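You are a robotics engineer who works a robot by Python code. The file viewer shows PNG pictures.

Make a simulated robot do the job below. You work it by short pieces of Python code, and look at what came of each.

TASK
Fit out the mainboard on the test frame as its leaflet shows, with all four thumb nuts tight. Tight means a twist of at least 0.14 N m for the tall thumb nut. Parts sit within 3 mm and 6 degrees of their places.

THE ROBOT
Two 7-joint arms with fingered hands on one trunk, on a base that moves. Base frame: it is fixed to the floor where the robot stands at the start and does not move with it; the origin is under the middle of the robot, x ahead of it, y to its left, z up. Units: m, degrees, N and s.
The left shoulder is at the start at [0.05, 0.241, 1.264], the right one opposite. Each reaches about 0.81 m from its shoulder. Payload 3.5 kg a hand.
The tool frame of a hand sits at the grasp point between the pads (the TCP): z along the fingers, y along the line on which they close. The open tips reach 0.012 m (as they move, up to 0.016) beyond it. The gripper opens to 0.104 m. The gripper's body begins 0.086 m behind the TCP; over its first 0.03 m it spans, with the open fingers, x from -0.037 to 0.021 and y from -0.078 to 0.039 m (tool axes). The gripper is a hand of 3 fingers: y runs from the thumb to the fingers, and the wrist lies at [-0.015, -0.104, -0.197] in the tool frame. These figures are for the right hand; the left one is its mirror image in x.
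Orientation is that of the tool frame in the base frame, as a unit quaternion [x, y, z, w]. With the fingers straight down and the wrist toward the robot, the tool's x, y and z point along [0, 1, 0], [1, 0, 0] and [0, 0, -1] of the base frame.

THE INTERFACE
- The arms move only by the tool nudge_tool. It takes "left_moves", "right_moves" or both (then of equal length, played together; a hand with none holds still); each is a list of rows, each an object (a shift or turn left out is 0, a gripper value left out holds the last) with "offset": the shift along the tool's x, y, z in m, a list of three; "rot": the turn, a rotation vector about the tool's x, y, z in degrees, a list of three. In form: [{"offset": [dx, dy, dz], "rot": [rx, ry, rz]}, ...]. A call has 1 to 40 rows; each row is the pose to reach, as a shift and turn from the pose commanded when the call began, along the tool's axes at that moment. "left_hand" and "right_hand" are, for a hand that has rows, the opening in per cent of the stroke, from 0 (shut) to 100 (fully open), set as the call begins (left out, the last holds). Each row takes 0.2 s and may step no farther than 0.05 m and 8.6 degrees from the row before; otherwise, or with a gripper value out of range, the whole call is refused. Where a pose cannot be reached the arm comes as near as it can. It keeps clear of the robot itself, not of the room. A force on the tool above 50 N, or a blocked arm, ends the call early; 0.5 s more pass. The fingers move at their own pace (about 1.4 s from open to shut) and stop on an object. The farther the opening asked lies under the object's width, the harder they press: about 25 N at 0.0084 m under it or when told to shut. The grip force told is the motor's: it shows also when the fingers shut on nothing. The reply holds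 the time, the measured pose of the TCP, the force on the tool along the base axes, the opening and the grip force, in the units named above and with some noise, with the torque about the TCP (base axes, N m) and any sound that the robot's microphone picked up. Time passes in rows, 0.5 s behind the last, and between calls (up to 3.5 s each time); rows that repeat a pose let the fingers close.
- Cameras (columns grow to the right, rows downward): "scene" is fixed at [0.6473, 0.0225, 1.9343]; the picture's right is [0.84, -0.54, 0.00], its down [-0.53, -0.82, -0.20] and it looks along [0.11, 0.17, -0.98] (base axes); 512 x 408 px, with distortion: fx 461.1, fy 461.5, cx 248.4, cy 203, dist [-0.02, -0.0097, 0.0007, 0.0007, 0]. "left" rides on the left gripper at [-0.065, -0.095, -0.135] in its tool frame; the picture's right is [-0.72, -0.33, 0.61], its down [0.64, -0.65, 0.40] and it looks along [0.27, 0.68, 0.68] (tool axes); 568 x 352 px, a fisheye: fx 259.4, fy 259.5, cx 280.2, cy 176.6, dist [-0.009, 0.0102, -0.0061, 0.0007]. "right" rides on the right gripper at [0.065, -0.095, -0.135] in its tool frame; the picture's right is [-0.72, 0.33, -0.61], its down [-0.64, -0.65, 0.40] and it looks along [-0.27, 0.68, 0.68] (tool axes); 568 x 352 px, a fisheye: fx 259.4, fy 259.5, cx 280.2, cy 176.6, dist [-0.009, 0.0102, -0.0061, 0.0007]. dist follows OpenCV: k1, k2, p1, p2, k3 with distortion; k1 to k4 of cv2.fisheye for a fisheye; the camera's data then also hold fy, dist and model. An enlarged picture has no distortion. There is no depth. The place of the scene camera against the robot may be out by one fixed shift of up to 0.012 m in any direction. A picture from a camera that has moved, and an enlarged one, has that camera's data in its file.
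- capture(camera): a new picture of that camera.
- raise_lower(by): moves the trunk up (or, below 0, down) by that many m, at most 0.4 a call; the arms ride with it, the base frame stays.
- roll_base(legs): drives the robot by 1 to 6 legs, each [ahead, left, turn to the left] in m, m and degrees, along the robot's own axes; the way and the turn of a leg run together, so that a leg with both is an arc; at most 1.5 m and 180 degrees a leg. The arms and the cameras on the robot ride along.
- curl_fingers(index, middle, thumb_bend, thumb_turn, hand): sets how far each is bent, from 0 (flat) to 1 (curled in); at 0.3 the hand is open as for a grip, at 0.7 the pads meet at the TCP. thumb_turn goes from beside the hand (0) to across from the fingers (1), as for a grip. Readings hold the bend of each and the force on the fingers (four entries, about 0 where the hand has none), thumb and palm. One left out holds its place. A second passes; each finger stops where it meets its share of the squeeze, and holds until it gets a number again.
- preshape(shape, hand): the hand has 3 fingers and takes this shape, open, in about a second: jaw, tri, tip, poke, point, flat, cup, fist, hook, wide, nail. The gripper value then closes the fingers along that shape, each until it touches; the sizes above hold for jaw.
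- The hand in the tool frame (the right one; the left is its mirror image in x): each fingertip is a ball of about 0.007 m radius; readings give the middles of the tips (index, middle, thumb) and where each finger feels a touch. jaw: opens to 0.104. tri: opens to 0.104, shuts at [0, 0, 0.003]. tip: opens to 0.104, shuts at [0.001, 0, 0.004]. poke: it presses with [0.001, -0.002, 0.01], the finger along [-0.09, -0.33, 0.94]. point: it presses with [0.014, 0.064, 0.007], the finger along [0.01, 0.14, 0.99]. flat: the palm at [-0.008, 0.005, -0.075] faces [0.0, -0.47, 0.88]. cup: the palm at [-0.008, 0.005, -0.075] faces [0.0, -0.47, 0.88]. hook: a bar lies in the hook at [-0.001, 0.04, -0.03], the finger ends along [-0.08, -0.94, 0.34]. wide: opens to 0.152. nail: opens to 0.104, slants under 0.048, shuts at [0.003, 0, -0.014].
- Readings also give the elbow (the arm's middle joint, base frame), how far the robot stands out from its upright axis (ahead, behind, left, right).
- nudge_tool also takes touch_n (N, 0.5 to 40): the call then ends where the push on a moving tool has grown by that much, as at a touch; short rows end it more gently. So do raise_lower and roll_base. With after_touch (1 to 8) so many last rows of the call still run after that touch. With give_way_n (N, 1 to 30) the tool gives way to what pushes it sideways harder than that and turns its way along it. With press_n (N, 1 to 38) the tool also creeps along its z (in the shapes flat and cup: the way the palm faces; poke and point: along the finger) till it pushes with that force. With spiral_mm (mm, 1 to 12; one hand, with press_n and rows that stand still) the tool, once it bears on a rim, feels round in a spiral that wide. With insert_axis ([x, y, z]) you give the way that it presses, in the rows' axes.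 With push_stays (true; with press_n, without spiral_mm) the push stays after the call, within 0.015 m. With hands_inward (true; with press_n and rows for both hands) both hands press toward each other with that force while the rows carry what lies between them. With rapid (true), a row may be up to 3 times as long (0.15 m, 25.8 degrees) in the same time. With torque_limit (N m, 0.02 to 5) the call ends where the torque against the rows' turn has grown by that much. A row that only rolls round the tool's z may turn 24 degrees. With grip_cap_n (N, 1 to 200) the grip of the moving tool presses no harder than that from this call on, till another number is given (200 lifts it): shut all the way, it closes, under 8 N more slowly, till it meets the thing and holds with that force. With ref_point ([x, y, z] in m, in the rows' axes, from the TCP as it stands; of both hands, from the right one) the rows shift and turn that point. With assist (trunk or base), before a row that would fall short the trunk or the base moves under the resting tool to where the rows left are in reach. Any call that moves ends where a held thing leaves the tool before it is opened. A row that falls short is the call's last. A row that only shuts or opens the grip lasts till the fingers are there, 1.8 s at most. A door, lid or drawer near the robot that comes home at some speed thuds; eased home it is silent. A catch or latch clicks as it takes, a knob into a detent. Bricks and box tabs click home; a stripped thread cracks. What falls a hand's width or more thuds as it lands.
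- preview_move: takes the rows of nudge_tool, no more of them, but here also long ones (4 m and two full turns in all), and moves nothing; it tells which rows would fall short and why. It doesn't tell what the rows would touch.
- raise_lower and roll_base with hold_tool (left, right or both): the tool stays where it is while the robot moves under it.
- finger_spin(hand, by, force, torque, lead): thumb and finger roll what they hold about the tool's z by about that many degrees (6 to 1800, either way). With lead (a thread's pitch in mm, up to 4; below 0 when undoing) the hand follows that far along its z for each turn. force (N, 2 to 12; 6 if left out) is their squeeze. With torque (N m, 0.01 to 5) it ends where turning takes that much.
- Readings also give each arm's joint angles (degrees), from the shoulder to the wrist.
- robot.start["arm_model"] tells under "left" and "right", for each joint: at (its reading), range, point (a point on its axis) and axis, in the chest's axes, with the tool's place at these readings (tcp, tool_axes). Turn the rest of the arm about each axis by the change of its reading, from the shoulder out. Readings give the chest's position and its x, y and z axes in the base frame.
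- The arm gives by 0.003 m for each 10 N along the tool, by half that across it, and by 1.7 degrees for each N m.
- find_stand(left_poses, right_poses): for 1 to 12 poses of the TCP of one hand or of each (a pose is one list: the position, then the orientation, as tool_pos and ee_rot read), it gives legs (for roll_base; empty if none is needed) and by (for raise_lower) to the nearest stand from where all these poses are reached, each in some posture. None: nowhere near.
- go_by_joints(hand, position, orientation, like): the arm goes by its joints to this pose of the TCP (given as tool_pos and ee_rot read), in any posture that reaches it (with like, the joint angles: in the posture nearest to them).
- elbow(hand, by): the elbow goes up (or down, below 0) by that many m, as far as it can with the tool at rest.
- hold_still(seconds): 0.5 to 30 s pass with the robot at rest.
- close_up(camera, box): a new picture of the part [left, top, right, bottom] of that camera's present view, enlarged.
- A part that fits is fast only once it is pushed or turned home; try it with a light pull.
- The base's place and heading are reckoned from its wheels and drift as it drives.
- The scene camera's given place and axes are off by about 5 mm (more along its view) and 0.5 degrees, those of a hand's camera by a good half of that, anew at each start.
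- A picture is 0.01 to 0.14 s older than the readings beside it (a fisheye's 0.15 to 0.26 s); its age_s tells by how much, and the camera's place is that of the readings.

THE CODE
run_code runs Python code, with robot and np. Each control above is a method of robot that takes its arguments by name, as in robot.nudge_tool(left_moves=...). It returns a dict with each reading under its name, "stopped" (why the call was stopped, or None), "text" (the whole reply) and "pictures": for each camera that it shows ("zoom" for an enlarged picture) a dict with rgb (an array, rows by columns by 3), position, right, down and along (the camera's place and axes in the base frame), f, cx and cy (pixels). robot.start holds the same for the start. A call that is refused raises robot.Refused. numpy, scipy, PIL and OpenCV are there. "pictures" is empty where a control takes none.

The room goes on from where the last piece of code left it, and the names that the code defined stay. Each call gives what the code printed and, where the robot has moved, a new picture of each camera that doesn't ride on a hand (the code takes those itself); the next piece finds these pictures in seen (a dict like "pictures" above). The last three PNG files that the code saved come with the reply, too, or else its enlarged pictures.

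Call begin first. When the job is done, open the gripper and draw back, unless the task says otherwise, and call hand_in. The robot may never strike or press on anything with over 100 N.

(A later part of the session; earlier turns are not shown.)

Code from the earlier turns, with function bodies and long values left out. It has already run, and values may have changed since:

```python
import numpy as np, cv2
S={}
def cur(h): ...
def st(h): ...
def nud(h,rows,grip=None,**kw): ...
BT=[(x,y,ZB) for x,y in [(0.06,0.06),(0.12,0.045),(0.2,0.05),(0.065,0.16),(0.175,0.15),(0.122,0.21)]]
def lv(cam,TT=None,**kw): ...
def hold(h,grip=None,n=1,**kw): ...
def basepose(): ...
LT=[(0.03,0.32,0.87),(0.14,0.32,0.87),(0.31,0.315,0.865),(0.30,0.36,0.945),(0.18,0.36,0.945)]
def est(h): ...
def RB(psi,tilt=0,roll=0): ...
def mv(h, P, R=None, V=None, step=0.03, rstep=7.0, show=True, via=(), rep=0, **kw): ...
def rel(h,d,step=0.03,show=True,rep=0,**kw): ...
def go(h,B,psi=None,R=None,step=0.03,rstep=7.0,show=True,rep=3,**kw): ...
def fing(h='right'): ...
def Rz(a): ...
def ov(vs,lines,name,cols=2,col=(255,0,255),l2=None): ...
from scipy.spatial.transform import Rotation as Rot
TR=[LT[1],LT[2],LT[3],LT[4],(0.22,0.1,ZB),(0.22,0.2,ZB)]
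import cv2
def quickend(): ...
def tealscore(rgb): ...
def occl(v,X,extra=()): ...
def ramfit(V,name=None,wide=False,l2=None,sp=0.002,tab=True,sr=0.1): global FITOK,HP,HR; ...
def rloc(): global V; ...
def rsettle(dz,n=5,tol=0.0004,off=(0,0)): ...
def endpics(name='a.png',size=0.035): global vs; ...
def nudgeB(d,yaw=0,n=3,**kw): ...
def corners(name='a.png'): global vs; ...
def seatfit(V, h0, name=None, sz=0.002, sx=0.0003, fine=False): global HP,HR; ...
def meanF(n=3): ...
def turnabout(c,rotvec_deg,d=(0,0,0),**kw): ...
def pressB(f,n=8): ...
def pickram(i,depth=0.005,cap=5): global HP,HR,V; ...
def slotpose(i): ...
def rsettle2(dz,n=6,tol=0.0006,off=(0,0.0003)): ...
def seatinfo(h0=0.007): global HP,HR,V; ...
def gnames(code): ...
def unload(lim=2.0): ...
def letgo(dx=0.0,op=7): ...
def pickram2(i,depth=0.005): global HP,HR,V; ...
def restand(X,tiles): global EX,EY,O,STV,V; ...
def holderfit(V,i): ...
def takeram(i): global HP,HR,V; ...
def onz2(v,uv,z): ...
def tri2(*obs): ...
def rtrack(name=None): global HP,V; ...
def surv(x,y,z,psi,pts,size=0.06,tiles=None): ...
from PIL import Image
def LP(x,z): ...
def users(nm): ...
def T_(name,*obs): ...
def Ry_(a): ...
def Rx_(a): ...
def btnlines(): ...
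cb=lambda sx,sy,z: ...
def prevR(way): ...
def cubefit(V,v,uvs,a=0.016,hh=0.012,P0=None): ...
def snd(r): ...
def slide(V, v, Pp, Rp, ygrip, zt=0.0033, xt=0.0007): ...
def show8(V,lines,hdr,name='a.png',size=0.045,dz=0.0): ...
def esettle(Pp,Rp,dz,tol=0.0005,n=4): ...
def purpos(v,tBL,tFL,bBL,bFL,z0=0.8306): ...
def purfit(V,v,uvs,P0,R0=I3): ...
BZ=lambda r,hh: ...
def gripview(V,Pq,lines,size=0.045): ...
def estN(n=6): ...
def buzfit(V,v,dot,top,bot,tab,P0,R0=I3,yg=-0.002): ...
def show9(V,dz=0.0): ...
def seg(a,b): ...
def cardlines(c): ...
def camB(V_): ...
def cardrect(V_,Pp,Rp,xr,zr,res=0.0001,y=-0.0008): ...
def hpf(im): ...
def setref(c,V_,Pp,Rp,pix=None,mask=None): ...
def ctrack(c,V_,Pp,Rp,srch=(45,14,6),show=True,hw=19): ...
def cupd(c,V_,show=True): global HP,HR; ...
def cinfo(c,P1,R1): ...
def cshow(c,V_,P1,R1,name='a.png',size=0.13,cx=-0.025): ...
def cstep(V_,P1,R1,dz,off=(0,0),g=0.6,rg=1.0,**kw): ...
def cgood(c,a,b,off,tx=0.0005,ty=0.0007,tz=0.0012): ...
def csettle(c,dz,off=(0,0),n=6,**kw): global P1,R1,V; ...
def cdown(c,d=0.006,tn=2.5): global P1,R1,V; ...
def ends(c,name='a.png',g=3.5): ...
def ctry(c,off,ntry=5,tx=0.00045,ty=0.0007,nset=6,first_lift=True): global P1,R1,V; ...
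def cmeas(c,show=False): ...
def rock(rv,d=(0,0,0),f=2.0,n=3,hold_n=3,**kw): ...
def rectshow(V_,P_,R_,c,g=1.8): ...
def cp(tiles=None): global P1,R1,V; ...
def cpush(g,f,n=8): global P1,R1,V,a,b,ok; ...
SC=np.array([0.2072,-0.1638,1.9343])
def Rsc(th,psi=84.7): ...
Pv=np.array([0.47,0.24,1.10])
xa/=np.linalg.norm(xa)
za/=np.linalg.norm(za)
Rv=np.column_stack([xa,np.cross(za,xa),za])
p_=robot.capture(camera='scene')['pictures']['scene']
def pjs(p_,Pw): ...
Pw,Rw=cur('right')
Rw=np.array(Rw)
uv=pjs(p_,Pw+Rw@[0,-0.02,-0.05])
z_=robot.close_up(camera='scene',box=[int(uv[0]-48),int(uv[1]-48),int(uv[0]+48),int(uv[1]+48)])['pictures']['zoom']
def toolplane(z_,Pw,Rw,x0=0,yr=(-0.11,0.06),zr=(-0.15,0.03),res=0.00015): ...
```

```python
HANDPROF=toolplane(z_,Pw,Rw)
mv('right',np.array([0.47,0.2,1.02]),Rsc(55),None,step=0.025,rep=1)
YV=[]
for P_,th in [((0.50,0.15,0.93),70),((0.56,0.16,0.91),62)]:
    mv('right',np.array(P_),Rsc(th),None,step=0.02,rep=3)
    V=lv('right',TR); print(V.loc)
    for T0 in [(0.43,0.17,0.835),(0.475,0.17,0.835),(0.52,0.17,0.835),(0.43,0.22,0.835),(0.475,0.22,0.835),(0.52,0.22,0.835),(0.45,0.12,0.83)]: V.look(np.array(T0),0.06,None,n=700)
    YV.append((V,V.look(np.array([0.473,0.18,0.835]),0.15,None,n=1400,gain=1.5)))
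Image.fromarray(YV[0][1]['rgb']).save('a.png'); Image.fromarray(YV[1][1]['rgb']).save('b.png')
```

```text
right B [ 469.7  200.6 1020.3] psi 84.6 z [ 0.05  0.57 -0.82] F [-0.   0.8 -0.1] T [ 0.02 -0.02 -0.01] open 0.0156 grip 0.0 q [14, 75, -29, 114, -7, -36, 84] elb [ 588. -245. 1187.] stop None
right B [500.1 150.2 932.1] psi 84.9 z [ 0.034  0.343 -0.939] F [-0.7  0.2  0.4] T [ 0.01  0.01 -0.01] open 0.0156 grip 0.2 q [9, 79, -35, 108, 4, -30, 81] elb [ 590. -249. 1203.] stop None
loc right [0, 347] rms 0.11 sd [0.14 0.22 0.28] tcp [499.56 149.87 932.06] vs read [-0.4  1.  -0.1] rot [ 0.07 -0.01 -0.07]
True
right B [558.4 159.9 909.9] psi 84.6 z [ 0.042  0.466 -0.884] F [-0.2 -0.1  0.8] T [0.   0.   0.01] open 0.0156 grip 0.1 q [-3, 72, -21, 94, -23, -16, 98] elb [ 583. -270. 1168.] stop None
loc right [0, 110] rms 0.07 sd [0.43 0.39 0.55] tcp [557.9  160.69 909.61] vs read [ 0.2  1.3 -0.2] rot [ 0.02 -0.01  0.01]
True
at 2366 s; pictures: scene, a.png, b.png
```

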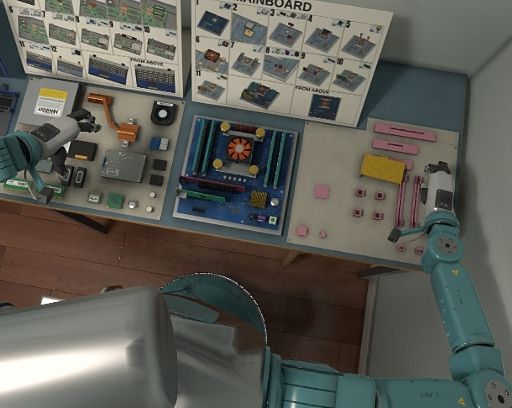

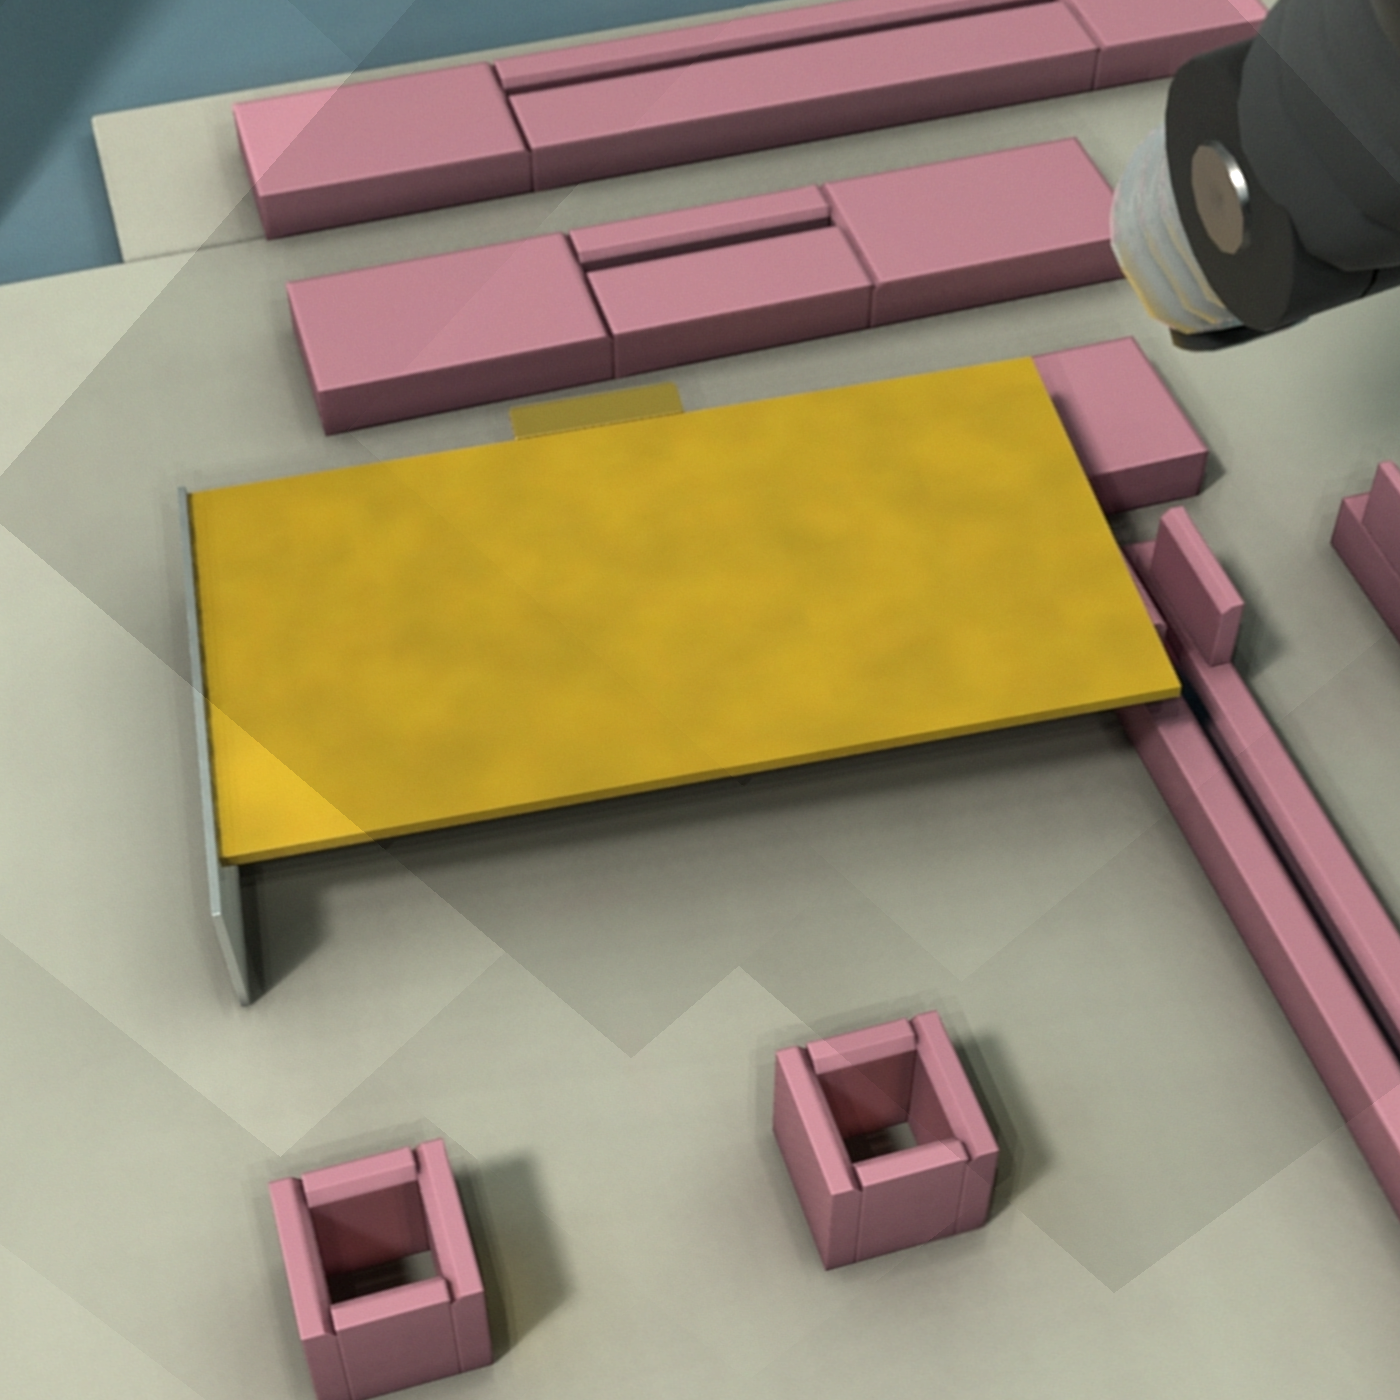

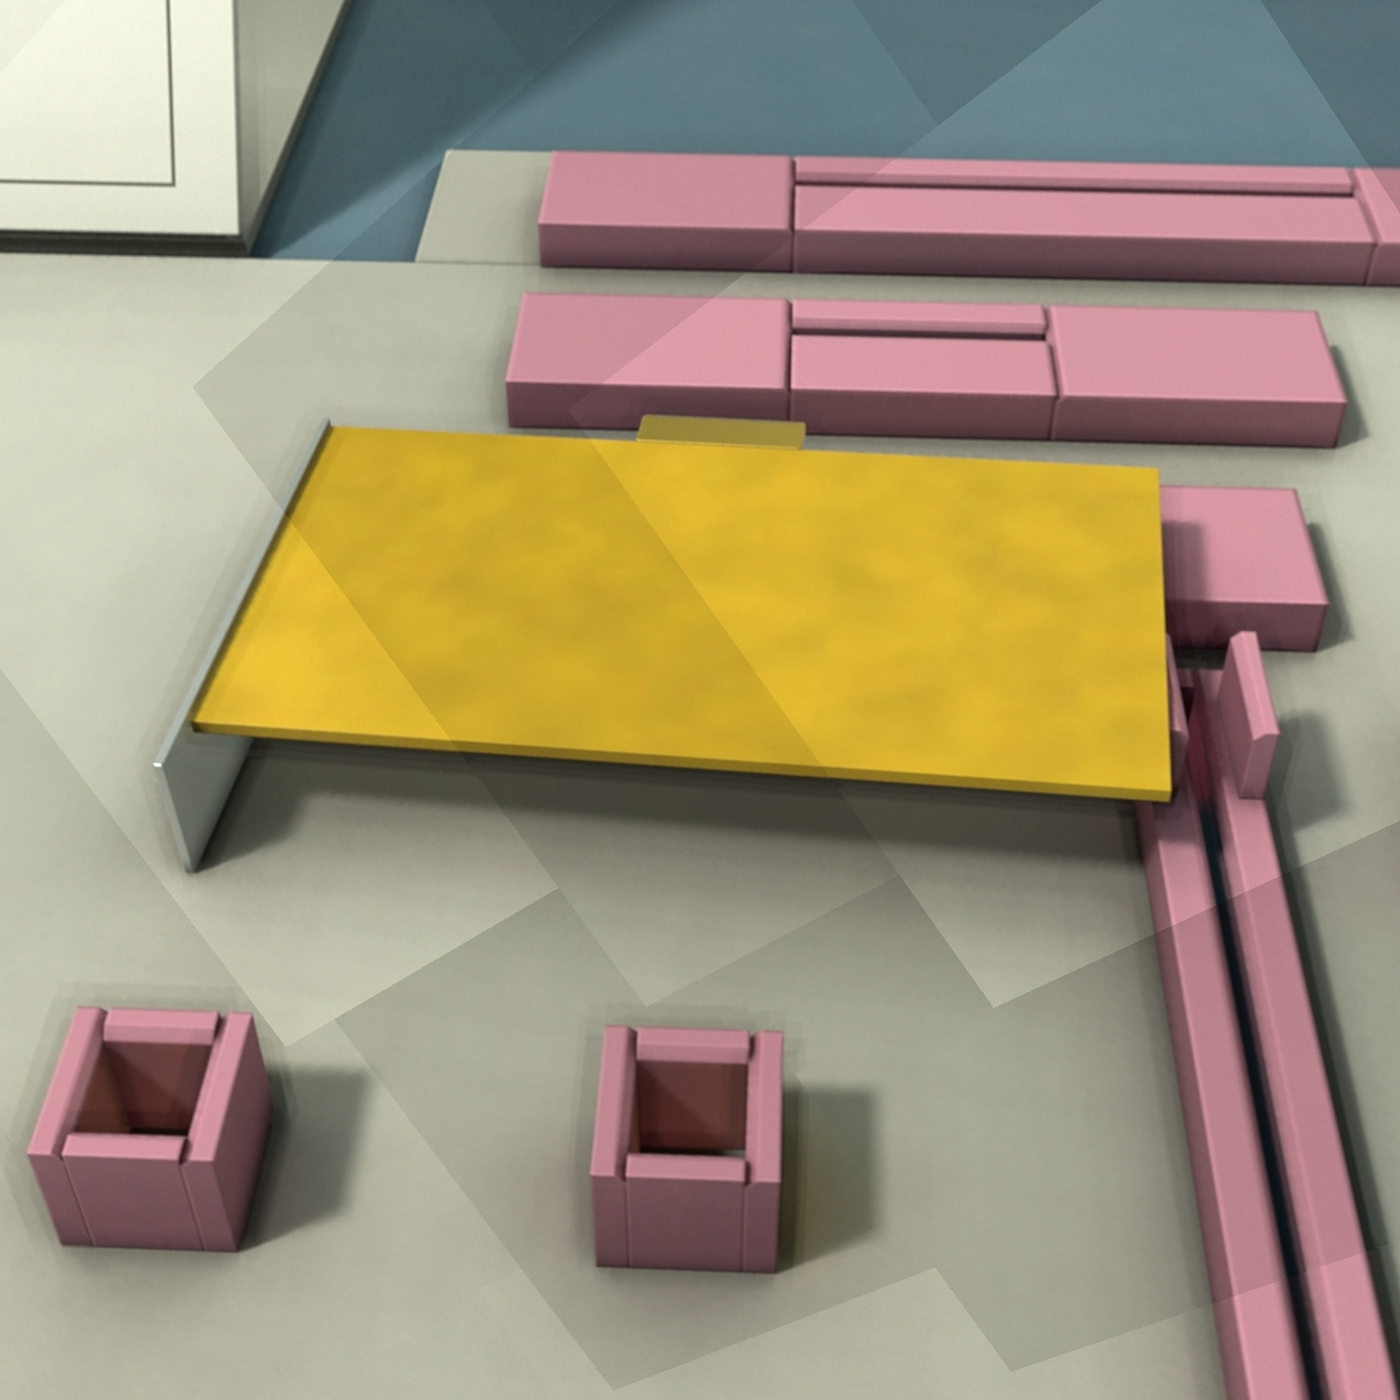

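```python
va,vb=YV[0][1],YV[1][1]
yc={}
yc['FLt']=T_('front left top',(va,(222,857)),(vb,(193,721)))
yc['FRt']=T_('front right top',(va,(1181,686)),(vb,(1171,789)))
yc['FRb']=T_('front right bot',(va,(1180,696)),(vb,(1170,802)))
yc['BLt']=T_('back left top',(va,(189,494)),(vb,(331,427)))
yc['BRt']=T_('back right top',(va,(1031,357)),(vb,(1158,468)))
T_('tab L tip',(va,(511,407)),(vb,(643,415))); T_('tab R tip',(va,(677,383)),(vb,(805,422)))
T_('tab L base',(va,(516,439)),(vb,(637,440))); T_('tab R base',(va,(683,412)),(vb,(804,449)))
T_('bracket top',(va,(215,914)),(vb,(158,765))); T_('bracket low',(va,(245,1005)),(vb,(191,872)))
T_('nut holder BL',(va,(777,1051)),(vb,(605,1025))); T_('nut holder BR',(va,(938,1012)),(vb,(783,1032))); T_('nut holder FL',(va,(831,1194)),(vb,(590,1174)))
T_('nut holder1 BR',(va,(443,1139)),(vb,(251,1013)));
T_('yellow holder FR',(va,(1206,451)),(vb,(1328,604)));T_('yellow holder BR',(va,(1133,338)),(vb,(1296,489)));
```

```text
front left top [420.6  171.49 837.54] [array([ 0., -0.]), array([-0.,  0.])]
front right top [519.87 161.76 841.46] [array([ 0.4, -1.1]), array([-0.7,  1. ])]
front right bot [520.1 161.9 839.6] [array([ 0.2, -0.6]), array([-0.4,  0.6])]
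back left top [425.59 224.77 837.89] [array([-0.1,  0.3]), array([ 0.1, -0.2])]
back right top [525.   215.32 841.59] [array([ 0.3, -0.7]), array([-0.4,  0.6])]
tab L tip [464.02 226.56 839.67] [array([-0.2,  0.7]), array([ 0.4, -0.6])]
tab R tip [483.72 224.12 840.7 ] [array([ 0.4, -1. ]), array([-0.6,  0.9])]
tab L base [463.49 221.92 839.  ] [array([ 0.3, -0.8]), array([-0.4,  0.7])]
tab R base [483.66 221.37 838.59] [array([ 0.6, -1.6]), array([-0.9,  1.4])]
bracket top [418.81 164.16 838.16] [array([ 0. , -0.1]), array([-0. ,  0.1])]
bracket low [419.5  164.26 822.27] [array([ 0. , -0.1]), array([-0. ,  0.1])]
nut holder BL [466.55 133.96 836.81] [array([ 0. , -0.1]), array([-0. ,  0.1])]
nut holder BR [482.54 133.68 836.95] [array([ 0.2, -0.9]), array([-0.4,  0.9])]
nut holder FL [466.51 118.35 836.37] [array([-0. ,  0.2]), array([ 0.1, -0.2])]
nut holder1 BR [434.5  133.64 837.09] [array([ 0. , -0.3]), array([-0.2,  0.3])]
yellow holder FR [545.39 205.79 829.56] [array([ 0.5, -1.1]), array([-0.8,  1. ])]
yellow holder BR [545.09 227.15 830.47] [array([ 0.6, -1.1]), array([-0.8,  1. ])]
at 2366 s; pictures: none, as the robot has not moved
```

```python
hold('right',32,4); fing()
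def thb(): return np.array(S['right_fingertips'][2])
def tballs(V_): return [V_.P+V_.Rt@np.array(t_) for t_ in S['right_fingertips']]
TH=np.array([0.0,-0.0245,0.0028])
EDG=np.array([0.466,0.1671,0.8379]); fw=np.array([0.0924,0.9957,0]); 
R66=Rsc(66)
def tgo(Bb,R_,V_=None,**kw): return mv('right',np.array(Bb)-R_@TH,R_,V_,**kw)
print(thb())
TH=np.array([0.0,thb()[1],0.0028])
tgo(EDG-fw*0.0095+[0,0,0.045],R66,None,step=0.015,rep=1)
V=lv('right',TR)
tgo(EDG-fw*0.0095+[0,0,0.008],R66,V,step=0.006,rep=3,touch_n=3)
V=lv('right',TR); print((np.array(tballs(V))*1000).round(1))
v=V.look(EDG+[0,0.01,0.005],0.13,'a.png',n=1300,gain=1.6)
```

```text
jaw open 0.0312 grip 0.1 ff [0.1, 0.2, 0.0, 0.0, 0.0, 0.1] tips [[5.8, 22.7, 3.9], [-10.8, 23.3, 3.9], [0.3, -25.0, 2.9]] touch None
[ 0.0003 -0.025   0.0029]
right B [465.5 180.1 896.3] psi 84.7 z [ 0.042  0.403 -0.914] F [-0.1  0.1 -0.6] T [-0.01  0.02 -0.02] open 0.0312 grip 0.2 q [15, 66, -39, 102, -7, -32, 80] elb [ 566. -237. 1139.] stop None
loc right [0, 110] rms 0.14 sd [0.5  0.22 0.65] tcp [466.25 179.52 896.76] vs read [-0.1  1.   0. ] rot [ 0.23 -0.04  0.13]
right B [467.6 176.7 857.3] psi 84.7 z [ 0.041  0.401 -0.915] F [-0.4  0.9  0.3] T [-0.02  0.04  0.  ] open 0.0312 grip 0.0 q [12, 60, -37, 95, -13, -28, 82] elb [ 549. -242. 1116.] stop None
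loc right [0, 72] rms 0.07 sd [0.51 0.33 0.52] tcp [467.43 177.55 857.02] vs read [-0.7  1.3 -0.4] rot [-0.03  0.11 -0.06]
[[463.7 200.3 862.7]
 [480.3 199.3 862.9]
 [465.2 156.  844.2]]
at 2371 s; pictures: scene, a.png
```

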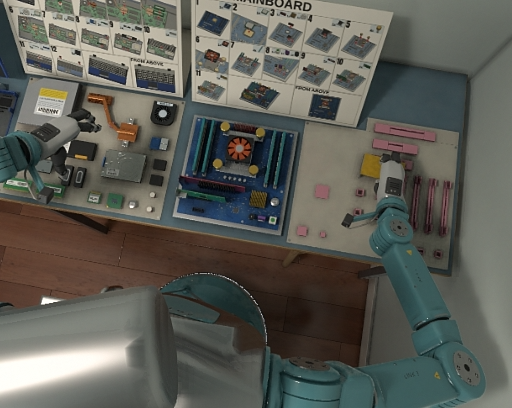

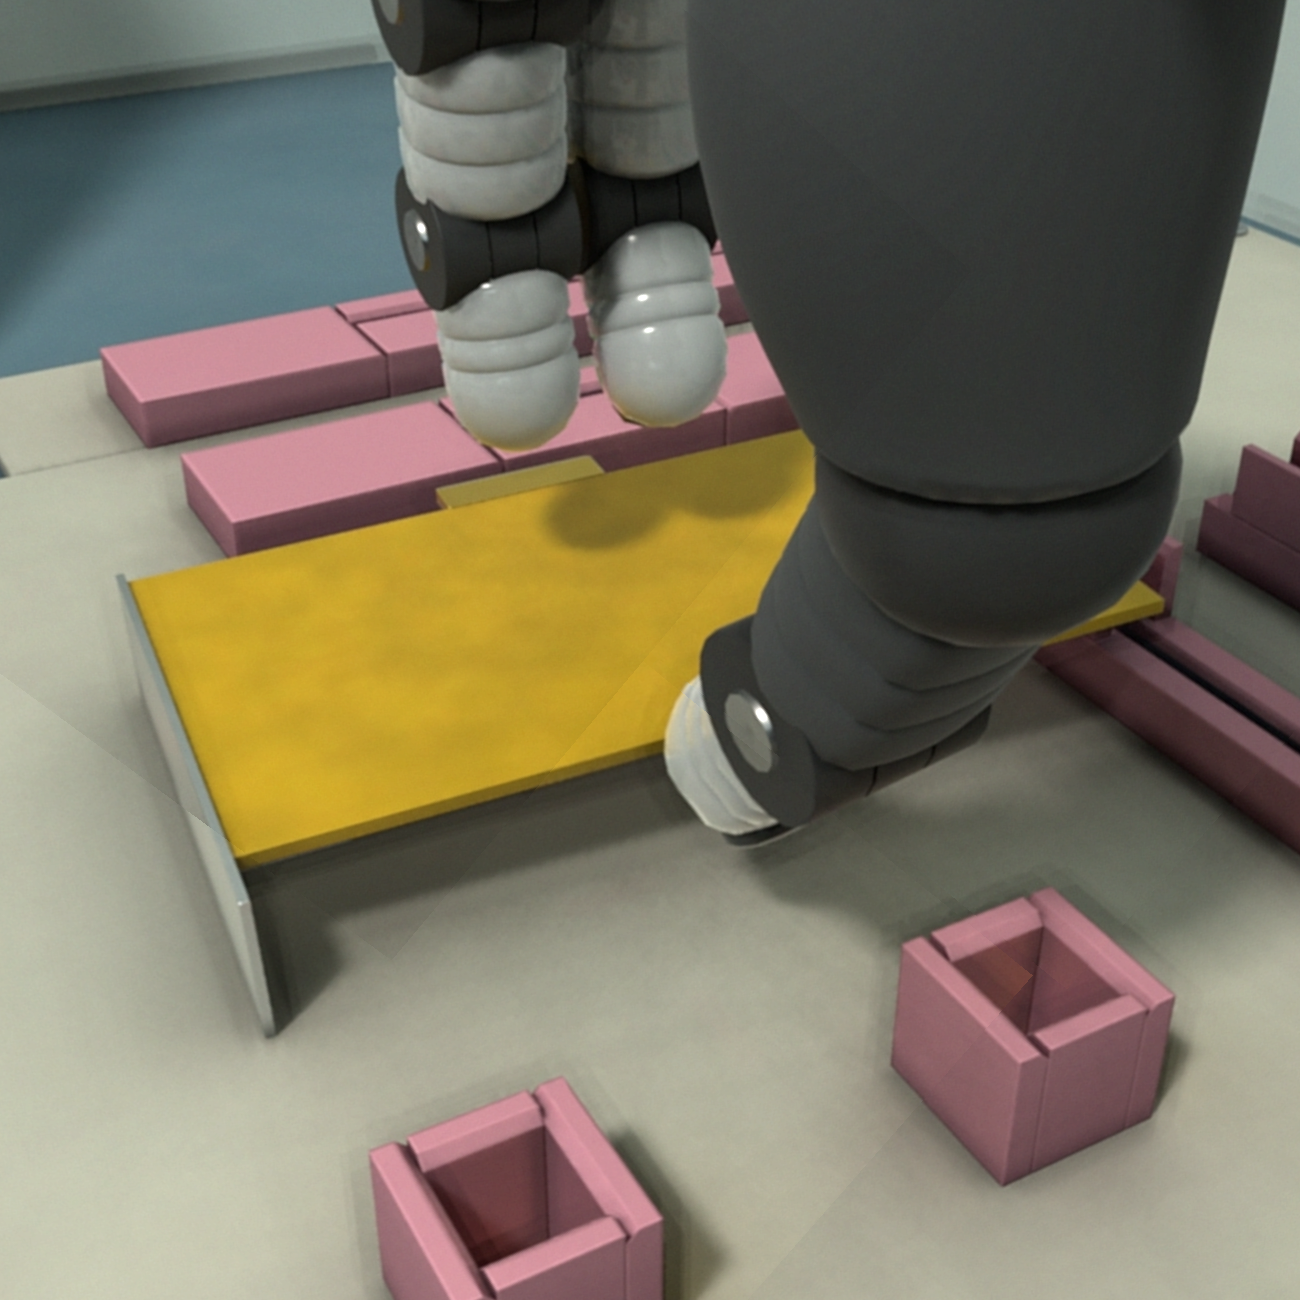

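```python
r=rel('right',(0.0002,0.002,-0.015),step=0.001,touch_n=1.5,rep=0); fing()
V=lv('right',TR); print((np.array(tballs(V))*1000).round(1))
YL=[np.array([yc['FLt'],yc['FRt'],yc['BRt'],yc['BLt'],yc['FLt']])]
v=V.look(EDG+[0,0.01,0.005],0.13,None,n=1300,gain=1.6); ov([v],YL,'a.png',cols=1)
```

```text
right B [468.9 179.9 845.5] psi 84.6 z [ 0.032  0.402 -0.915] F [1.3 0.4 0.3] T [-0.01  0.04  0.  ] open 0.0312 grip 0.1 q [12, 58, -37, 92, -14, -26, 81] elb [ 545. -236. 1106.] stop stopped in row 16 (right hand): the force on the tool changed by as much as was asked; the commanded pose now lies on the row's line, as far along as the tool got
jaw open 0.0312 grip 0.1 ff [0.0, 0.1, 0.0, 0.1, 0.2, 0.1] tips [[5.8, 22.7, 3.9], [-10.8, 23.3, 3.9], [0.5, -23.7, 3.4]] touch [None, None, [0.004, -0.0283, 0.0119]]
loc right [0, 69] rms 0.08 sd [0.48 0.32 0.5 ] tcp [468.07 180.21 845.07] vs read [-1.2  0.7 -0.4] rot [-0.03  0.07  0.01]
[[464.4 203.  850.7]
 [481.  202.  850.8]
 [465.6 160.  832.4]]
at 2375 s; pictures: scene, a.png
```

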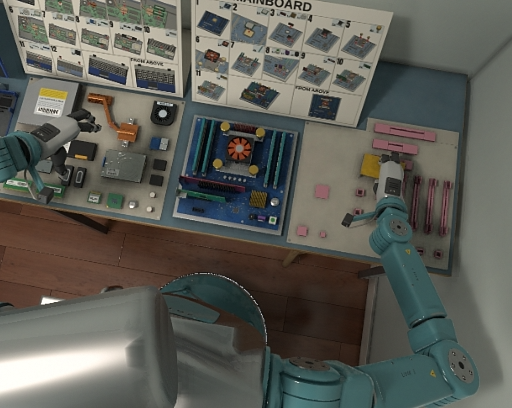

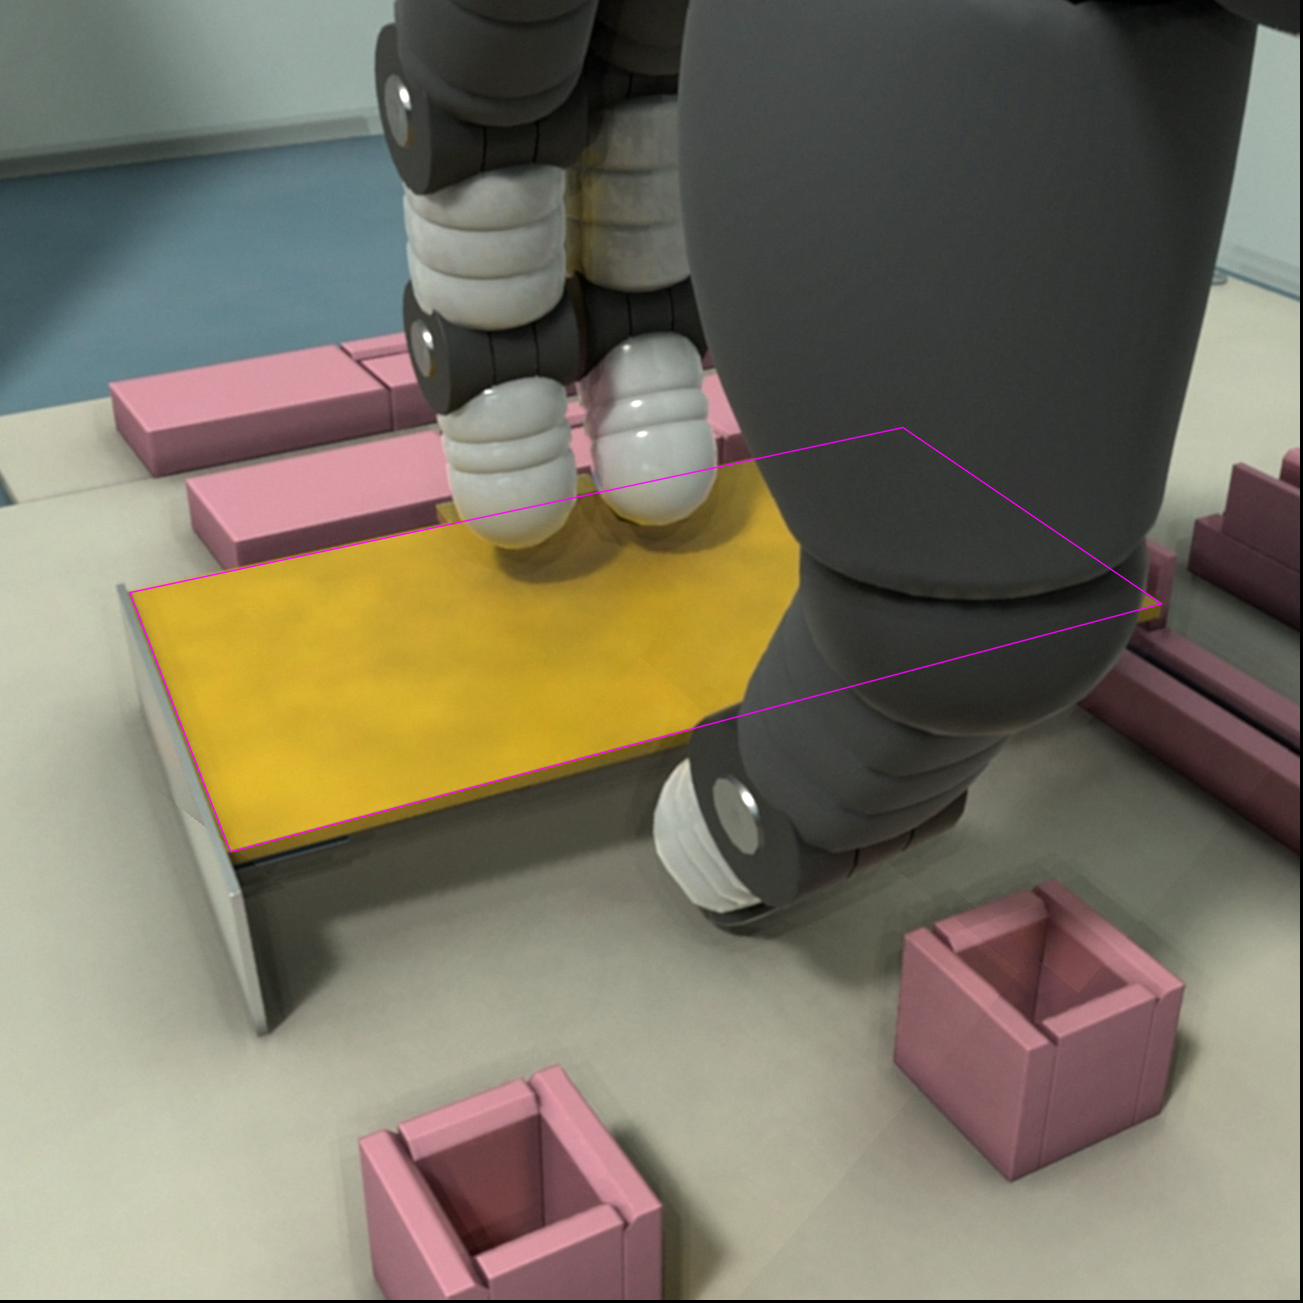

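```python
def ylook(size=0.13,T0=None,lines=None):
    global V,v
    V=lv('right',TR); print('balls',(np.array(tballs(V))*1000).round(1).tolist())
    v=V.look(EDG+[0,0.01,0.005] if T0 is None else np.array(T0),size,None,n=1300,gain=1.6); ov([v],YL if lines is None else lines,'a.png',cols=1)
rel('right',fw*0.0035+[0,0,0.0003],step=0.0007,rep=2); fing()
ylook()
```

```text
right B [468.4 183.5 845.4] psi 84.6 z [ 0.032  0.402 -0.915] F [0.4 0.8 2.3] T [-0.06  0.01  0.01] open 0.0312 grip 0.1 q [13, 57, -38, 91, -14, -26, 81] elb [ 543. -234. 1107.] stop None
jaw open 0.0312 grip 0.1 ff [0.1, 0.0, 0.0, 0.1, 1.9, 0.0] tips [[5.8, 22.7, 3.9], [-10.8, 23.3, 3.9], [0.5, -23.7, 3.4]] touch [None, None, [0.0027, -0.0269, 0.0102]]
loc right [0, 71] rms 0.08 sd [0.46 0.32 0.51] tcp [468.31 184.4  845.13] vs read [ 0.   1.7 -1.1] rot [-0.03  0.01 -0.05]
balls [[464.6, 207.2, 850.7], [481.2, 206.2, 850.9], [465.9, 164.2, 832.5]]
at 2377 s; pictures: scene, a.png
```

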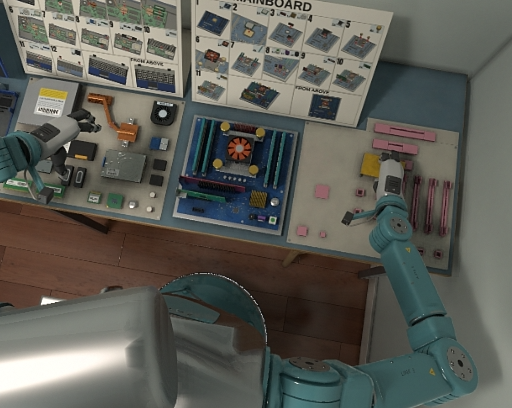

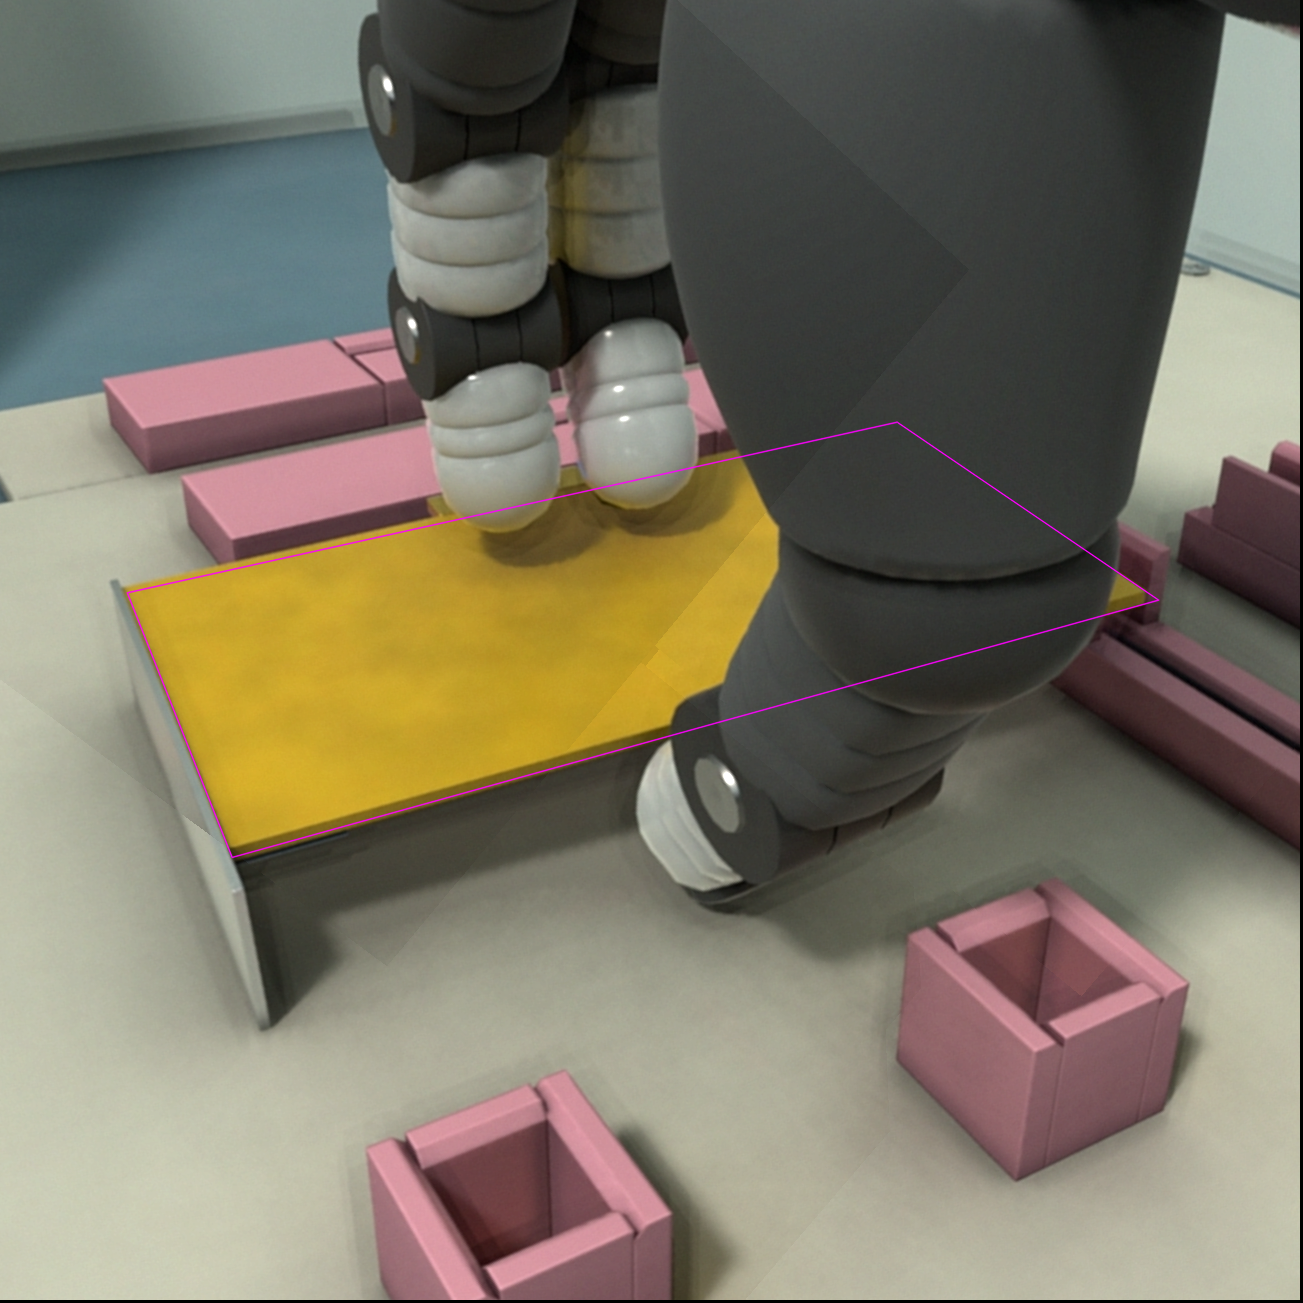

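```python
def roll_about(Cp,dth,d,n=8,grip=None,**kw):
    # turn the hand nose-up by dth about the line through Cp along the card's edge, and shift by d
    V_=est('right'); ax=np.array([0.9957,-0.0924,0]); rows=[]
    for i in range(1,n+1):
        s_=i/n; Rr=Rot.from_rotvec(ax*np.radians(dth*s_)).as_matrix()
        Pn=Cp+np.array(d)*s_+Rr@(V_.P-Cp)
        rows.append({'offset':[float(x_) for x_ in V_.Rt.T@(Pn-V_.P)],'rot':[float(x_) for x_ in V_.Rt.T@ax*dth*s_]})
    return nud('right',rows+[rows[-1]]*2,grip,**kw)
CP=np.array([0.4662,0.1686,0.8381])
roll_about(CP,8,fw*0.0015+[0,0,0.008],n=10); CP=CP+fw*0.0015+[0,0,0.008]
st('right'); fing(); ylook()
```

```text
right B [468.1 183.7 855.7] psi 84.8 z [ 0.045  0.526 -0.849] F [-0.7 -0.5  0.8] T [0.02 0.04 0.  ] open 0.0312 grip 0.0 q [3, 51, -24, 91, -32, -22, 87] elb [ 525. -264. 1074.] stop None
jaw open 0.0312 grip 0.0 ff [0.1, 0.0, 0.0, 0.1, 0.1, 0.0] tips [[5.8, 22.7, 3.9], [-10.8, 23.3, 3.9], [-0.2, -25.2, 4.0]] touch None
loc right [0, 112] rms 0.13 sd [0.38 0.21 0.5 ] tcp [467.57 184.67 854.58] vs read [-0.2  1.9 -1.3] rot [-0.16  0.03 -0.04]
balls [[463.7, 206.5, 863.2], [480.3, 205.5, 863.5], [466.0, 165.4, 837.9]]
at 2379 s; pictures: scene, a.png
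```

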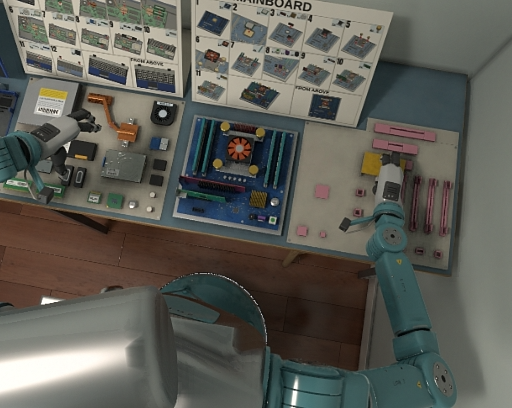

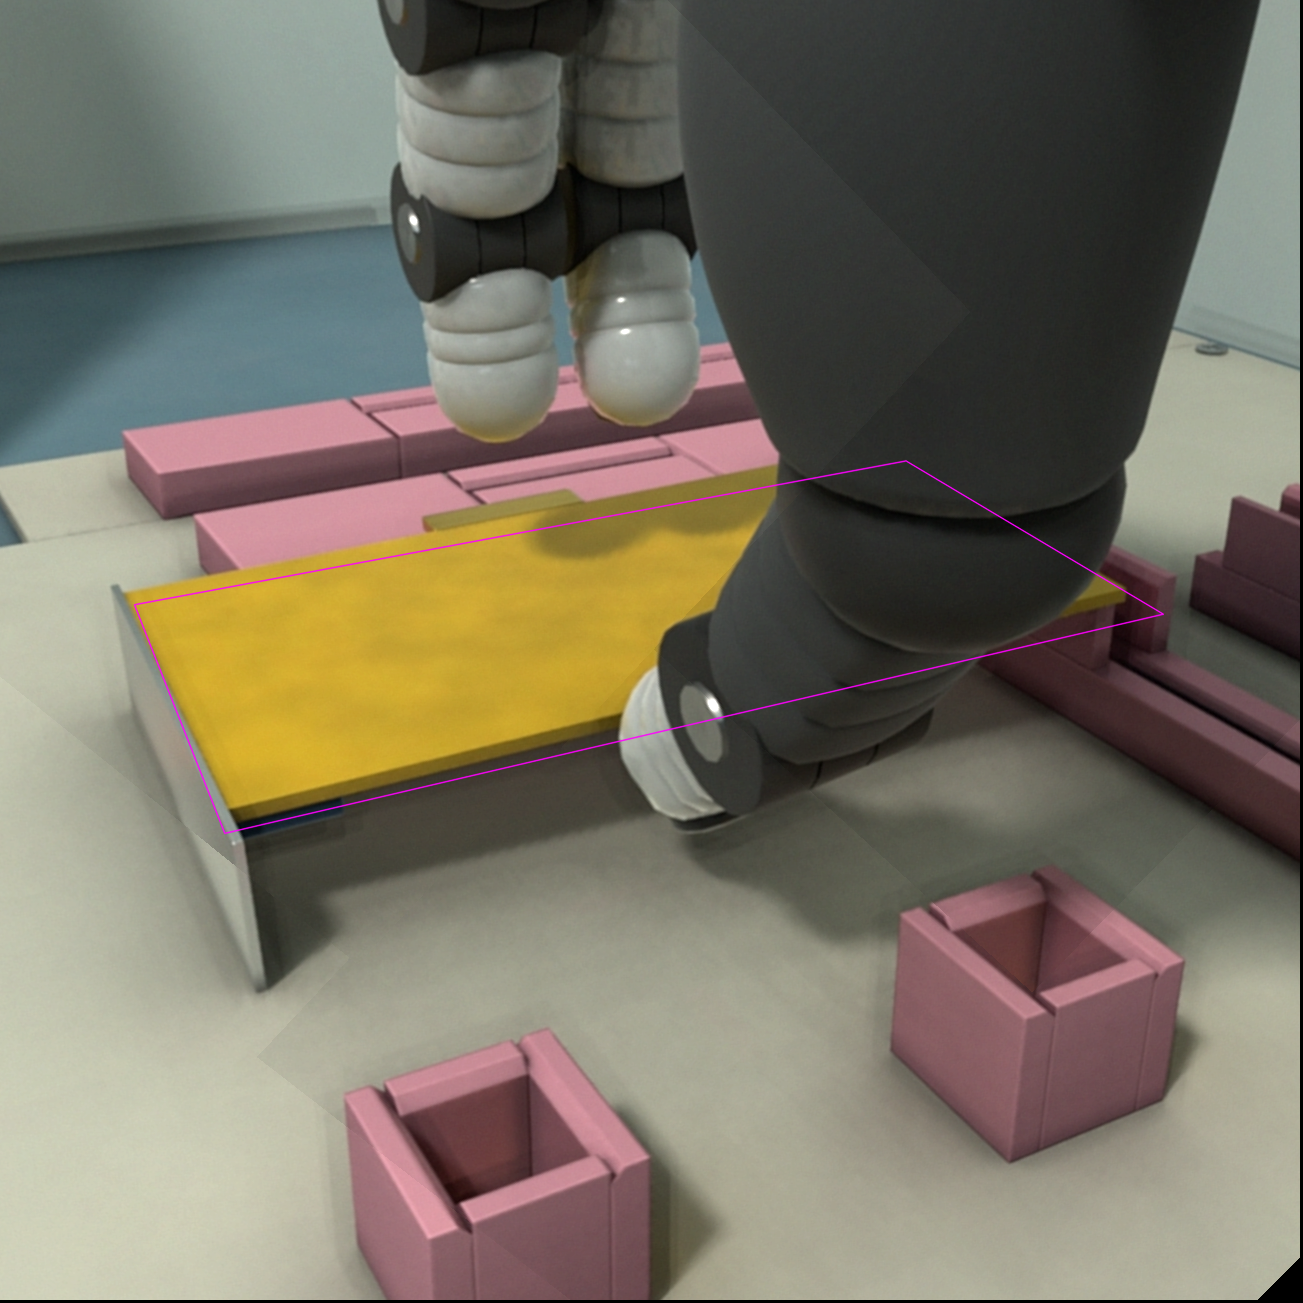

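```python
rel('right',-fw*0.006+[0,0,0.004],step=0.002,rep=0,show=False)
rel('right',(0,0,0.03),step=0.008,rep=0,show=False)
YV2=[]
for P_,th in [((0.535,0.15,0.925),75),((0.56,0.17,0.89),55)]:
    mv('right',np.array(P_),Rsc(th),None,step=0.02,rep=3)
    V=lv('right',TR); print(V.loc)
    for T0 in [(0.43,0.17,0.835),(0.475,0.17,0.835),(0.52,0.17,0.835),(0.43,0.22,0.835),(0.475,0.22,0.835),(0.52,0.22,0.835)]: V.look(np.array(T0),0.06,None,n=700)
    YV2.append((V,V.look(np.array([0.475,0.19,0.835]),0.14,None,n=1400,gain=1.5)))
Image.fromarray(YV2[0][1]['rgb']).save('a.png'); Image.fromarray(YV2[1][1]['rgb']).save('b.png')
V.look(np.array([0.515,0.18,0.836]),0.04,'c.png',n=1000,gain=1.8);
```

```text
right B [534.3 149.7 926. ] psi 84.6 z [ 0.023  0.265 -0.964] F [-1.3  0.4  0.5] T [ 0.01 -0.02 -0.02] open 0.0312 grip 0.0 q [17, 81, -41, 101, 20, -25, 68] elb [ 592. -245. 1215.] stop None
loc right [0, 98] rms 0.06 sd [0.5 0.4 0.6] tcp [534.23 150.67 926.11] vs read [-0.6  1.5  0.8] rot [ 0.06  0.04 -0.03]
True
right B [557.7 169.6 887.2] psi 84.8 z [ 0.051  0.568 -0.821] F [-0.7  0.  -0.1] T [ 0.04 -0.03 -0.01] open 0.0312 grip 0.0 q [-6, 54, -7, 86, -38, -7, 94] elb [ 541. -292. 1095.] stop None
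loc right [0, 109] rms 0.06 sd [0.41 0.4  0.51] tcp [558.29 170.16 886.97] vs read [ 0.2  0.9 -0. ] rot [-0.01  0.08 -0.04]
True
at 2385 s; pictures: scene, a.png, b.png, c.png
```

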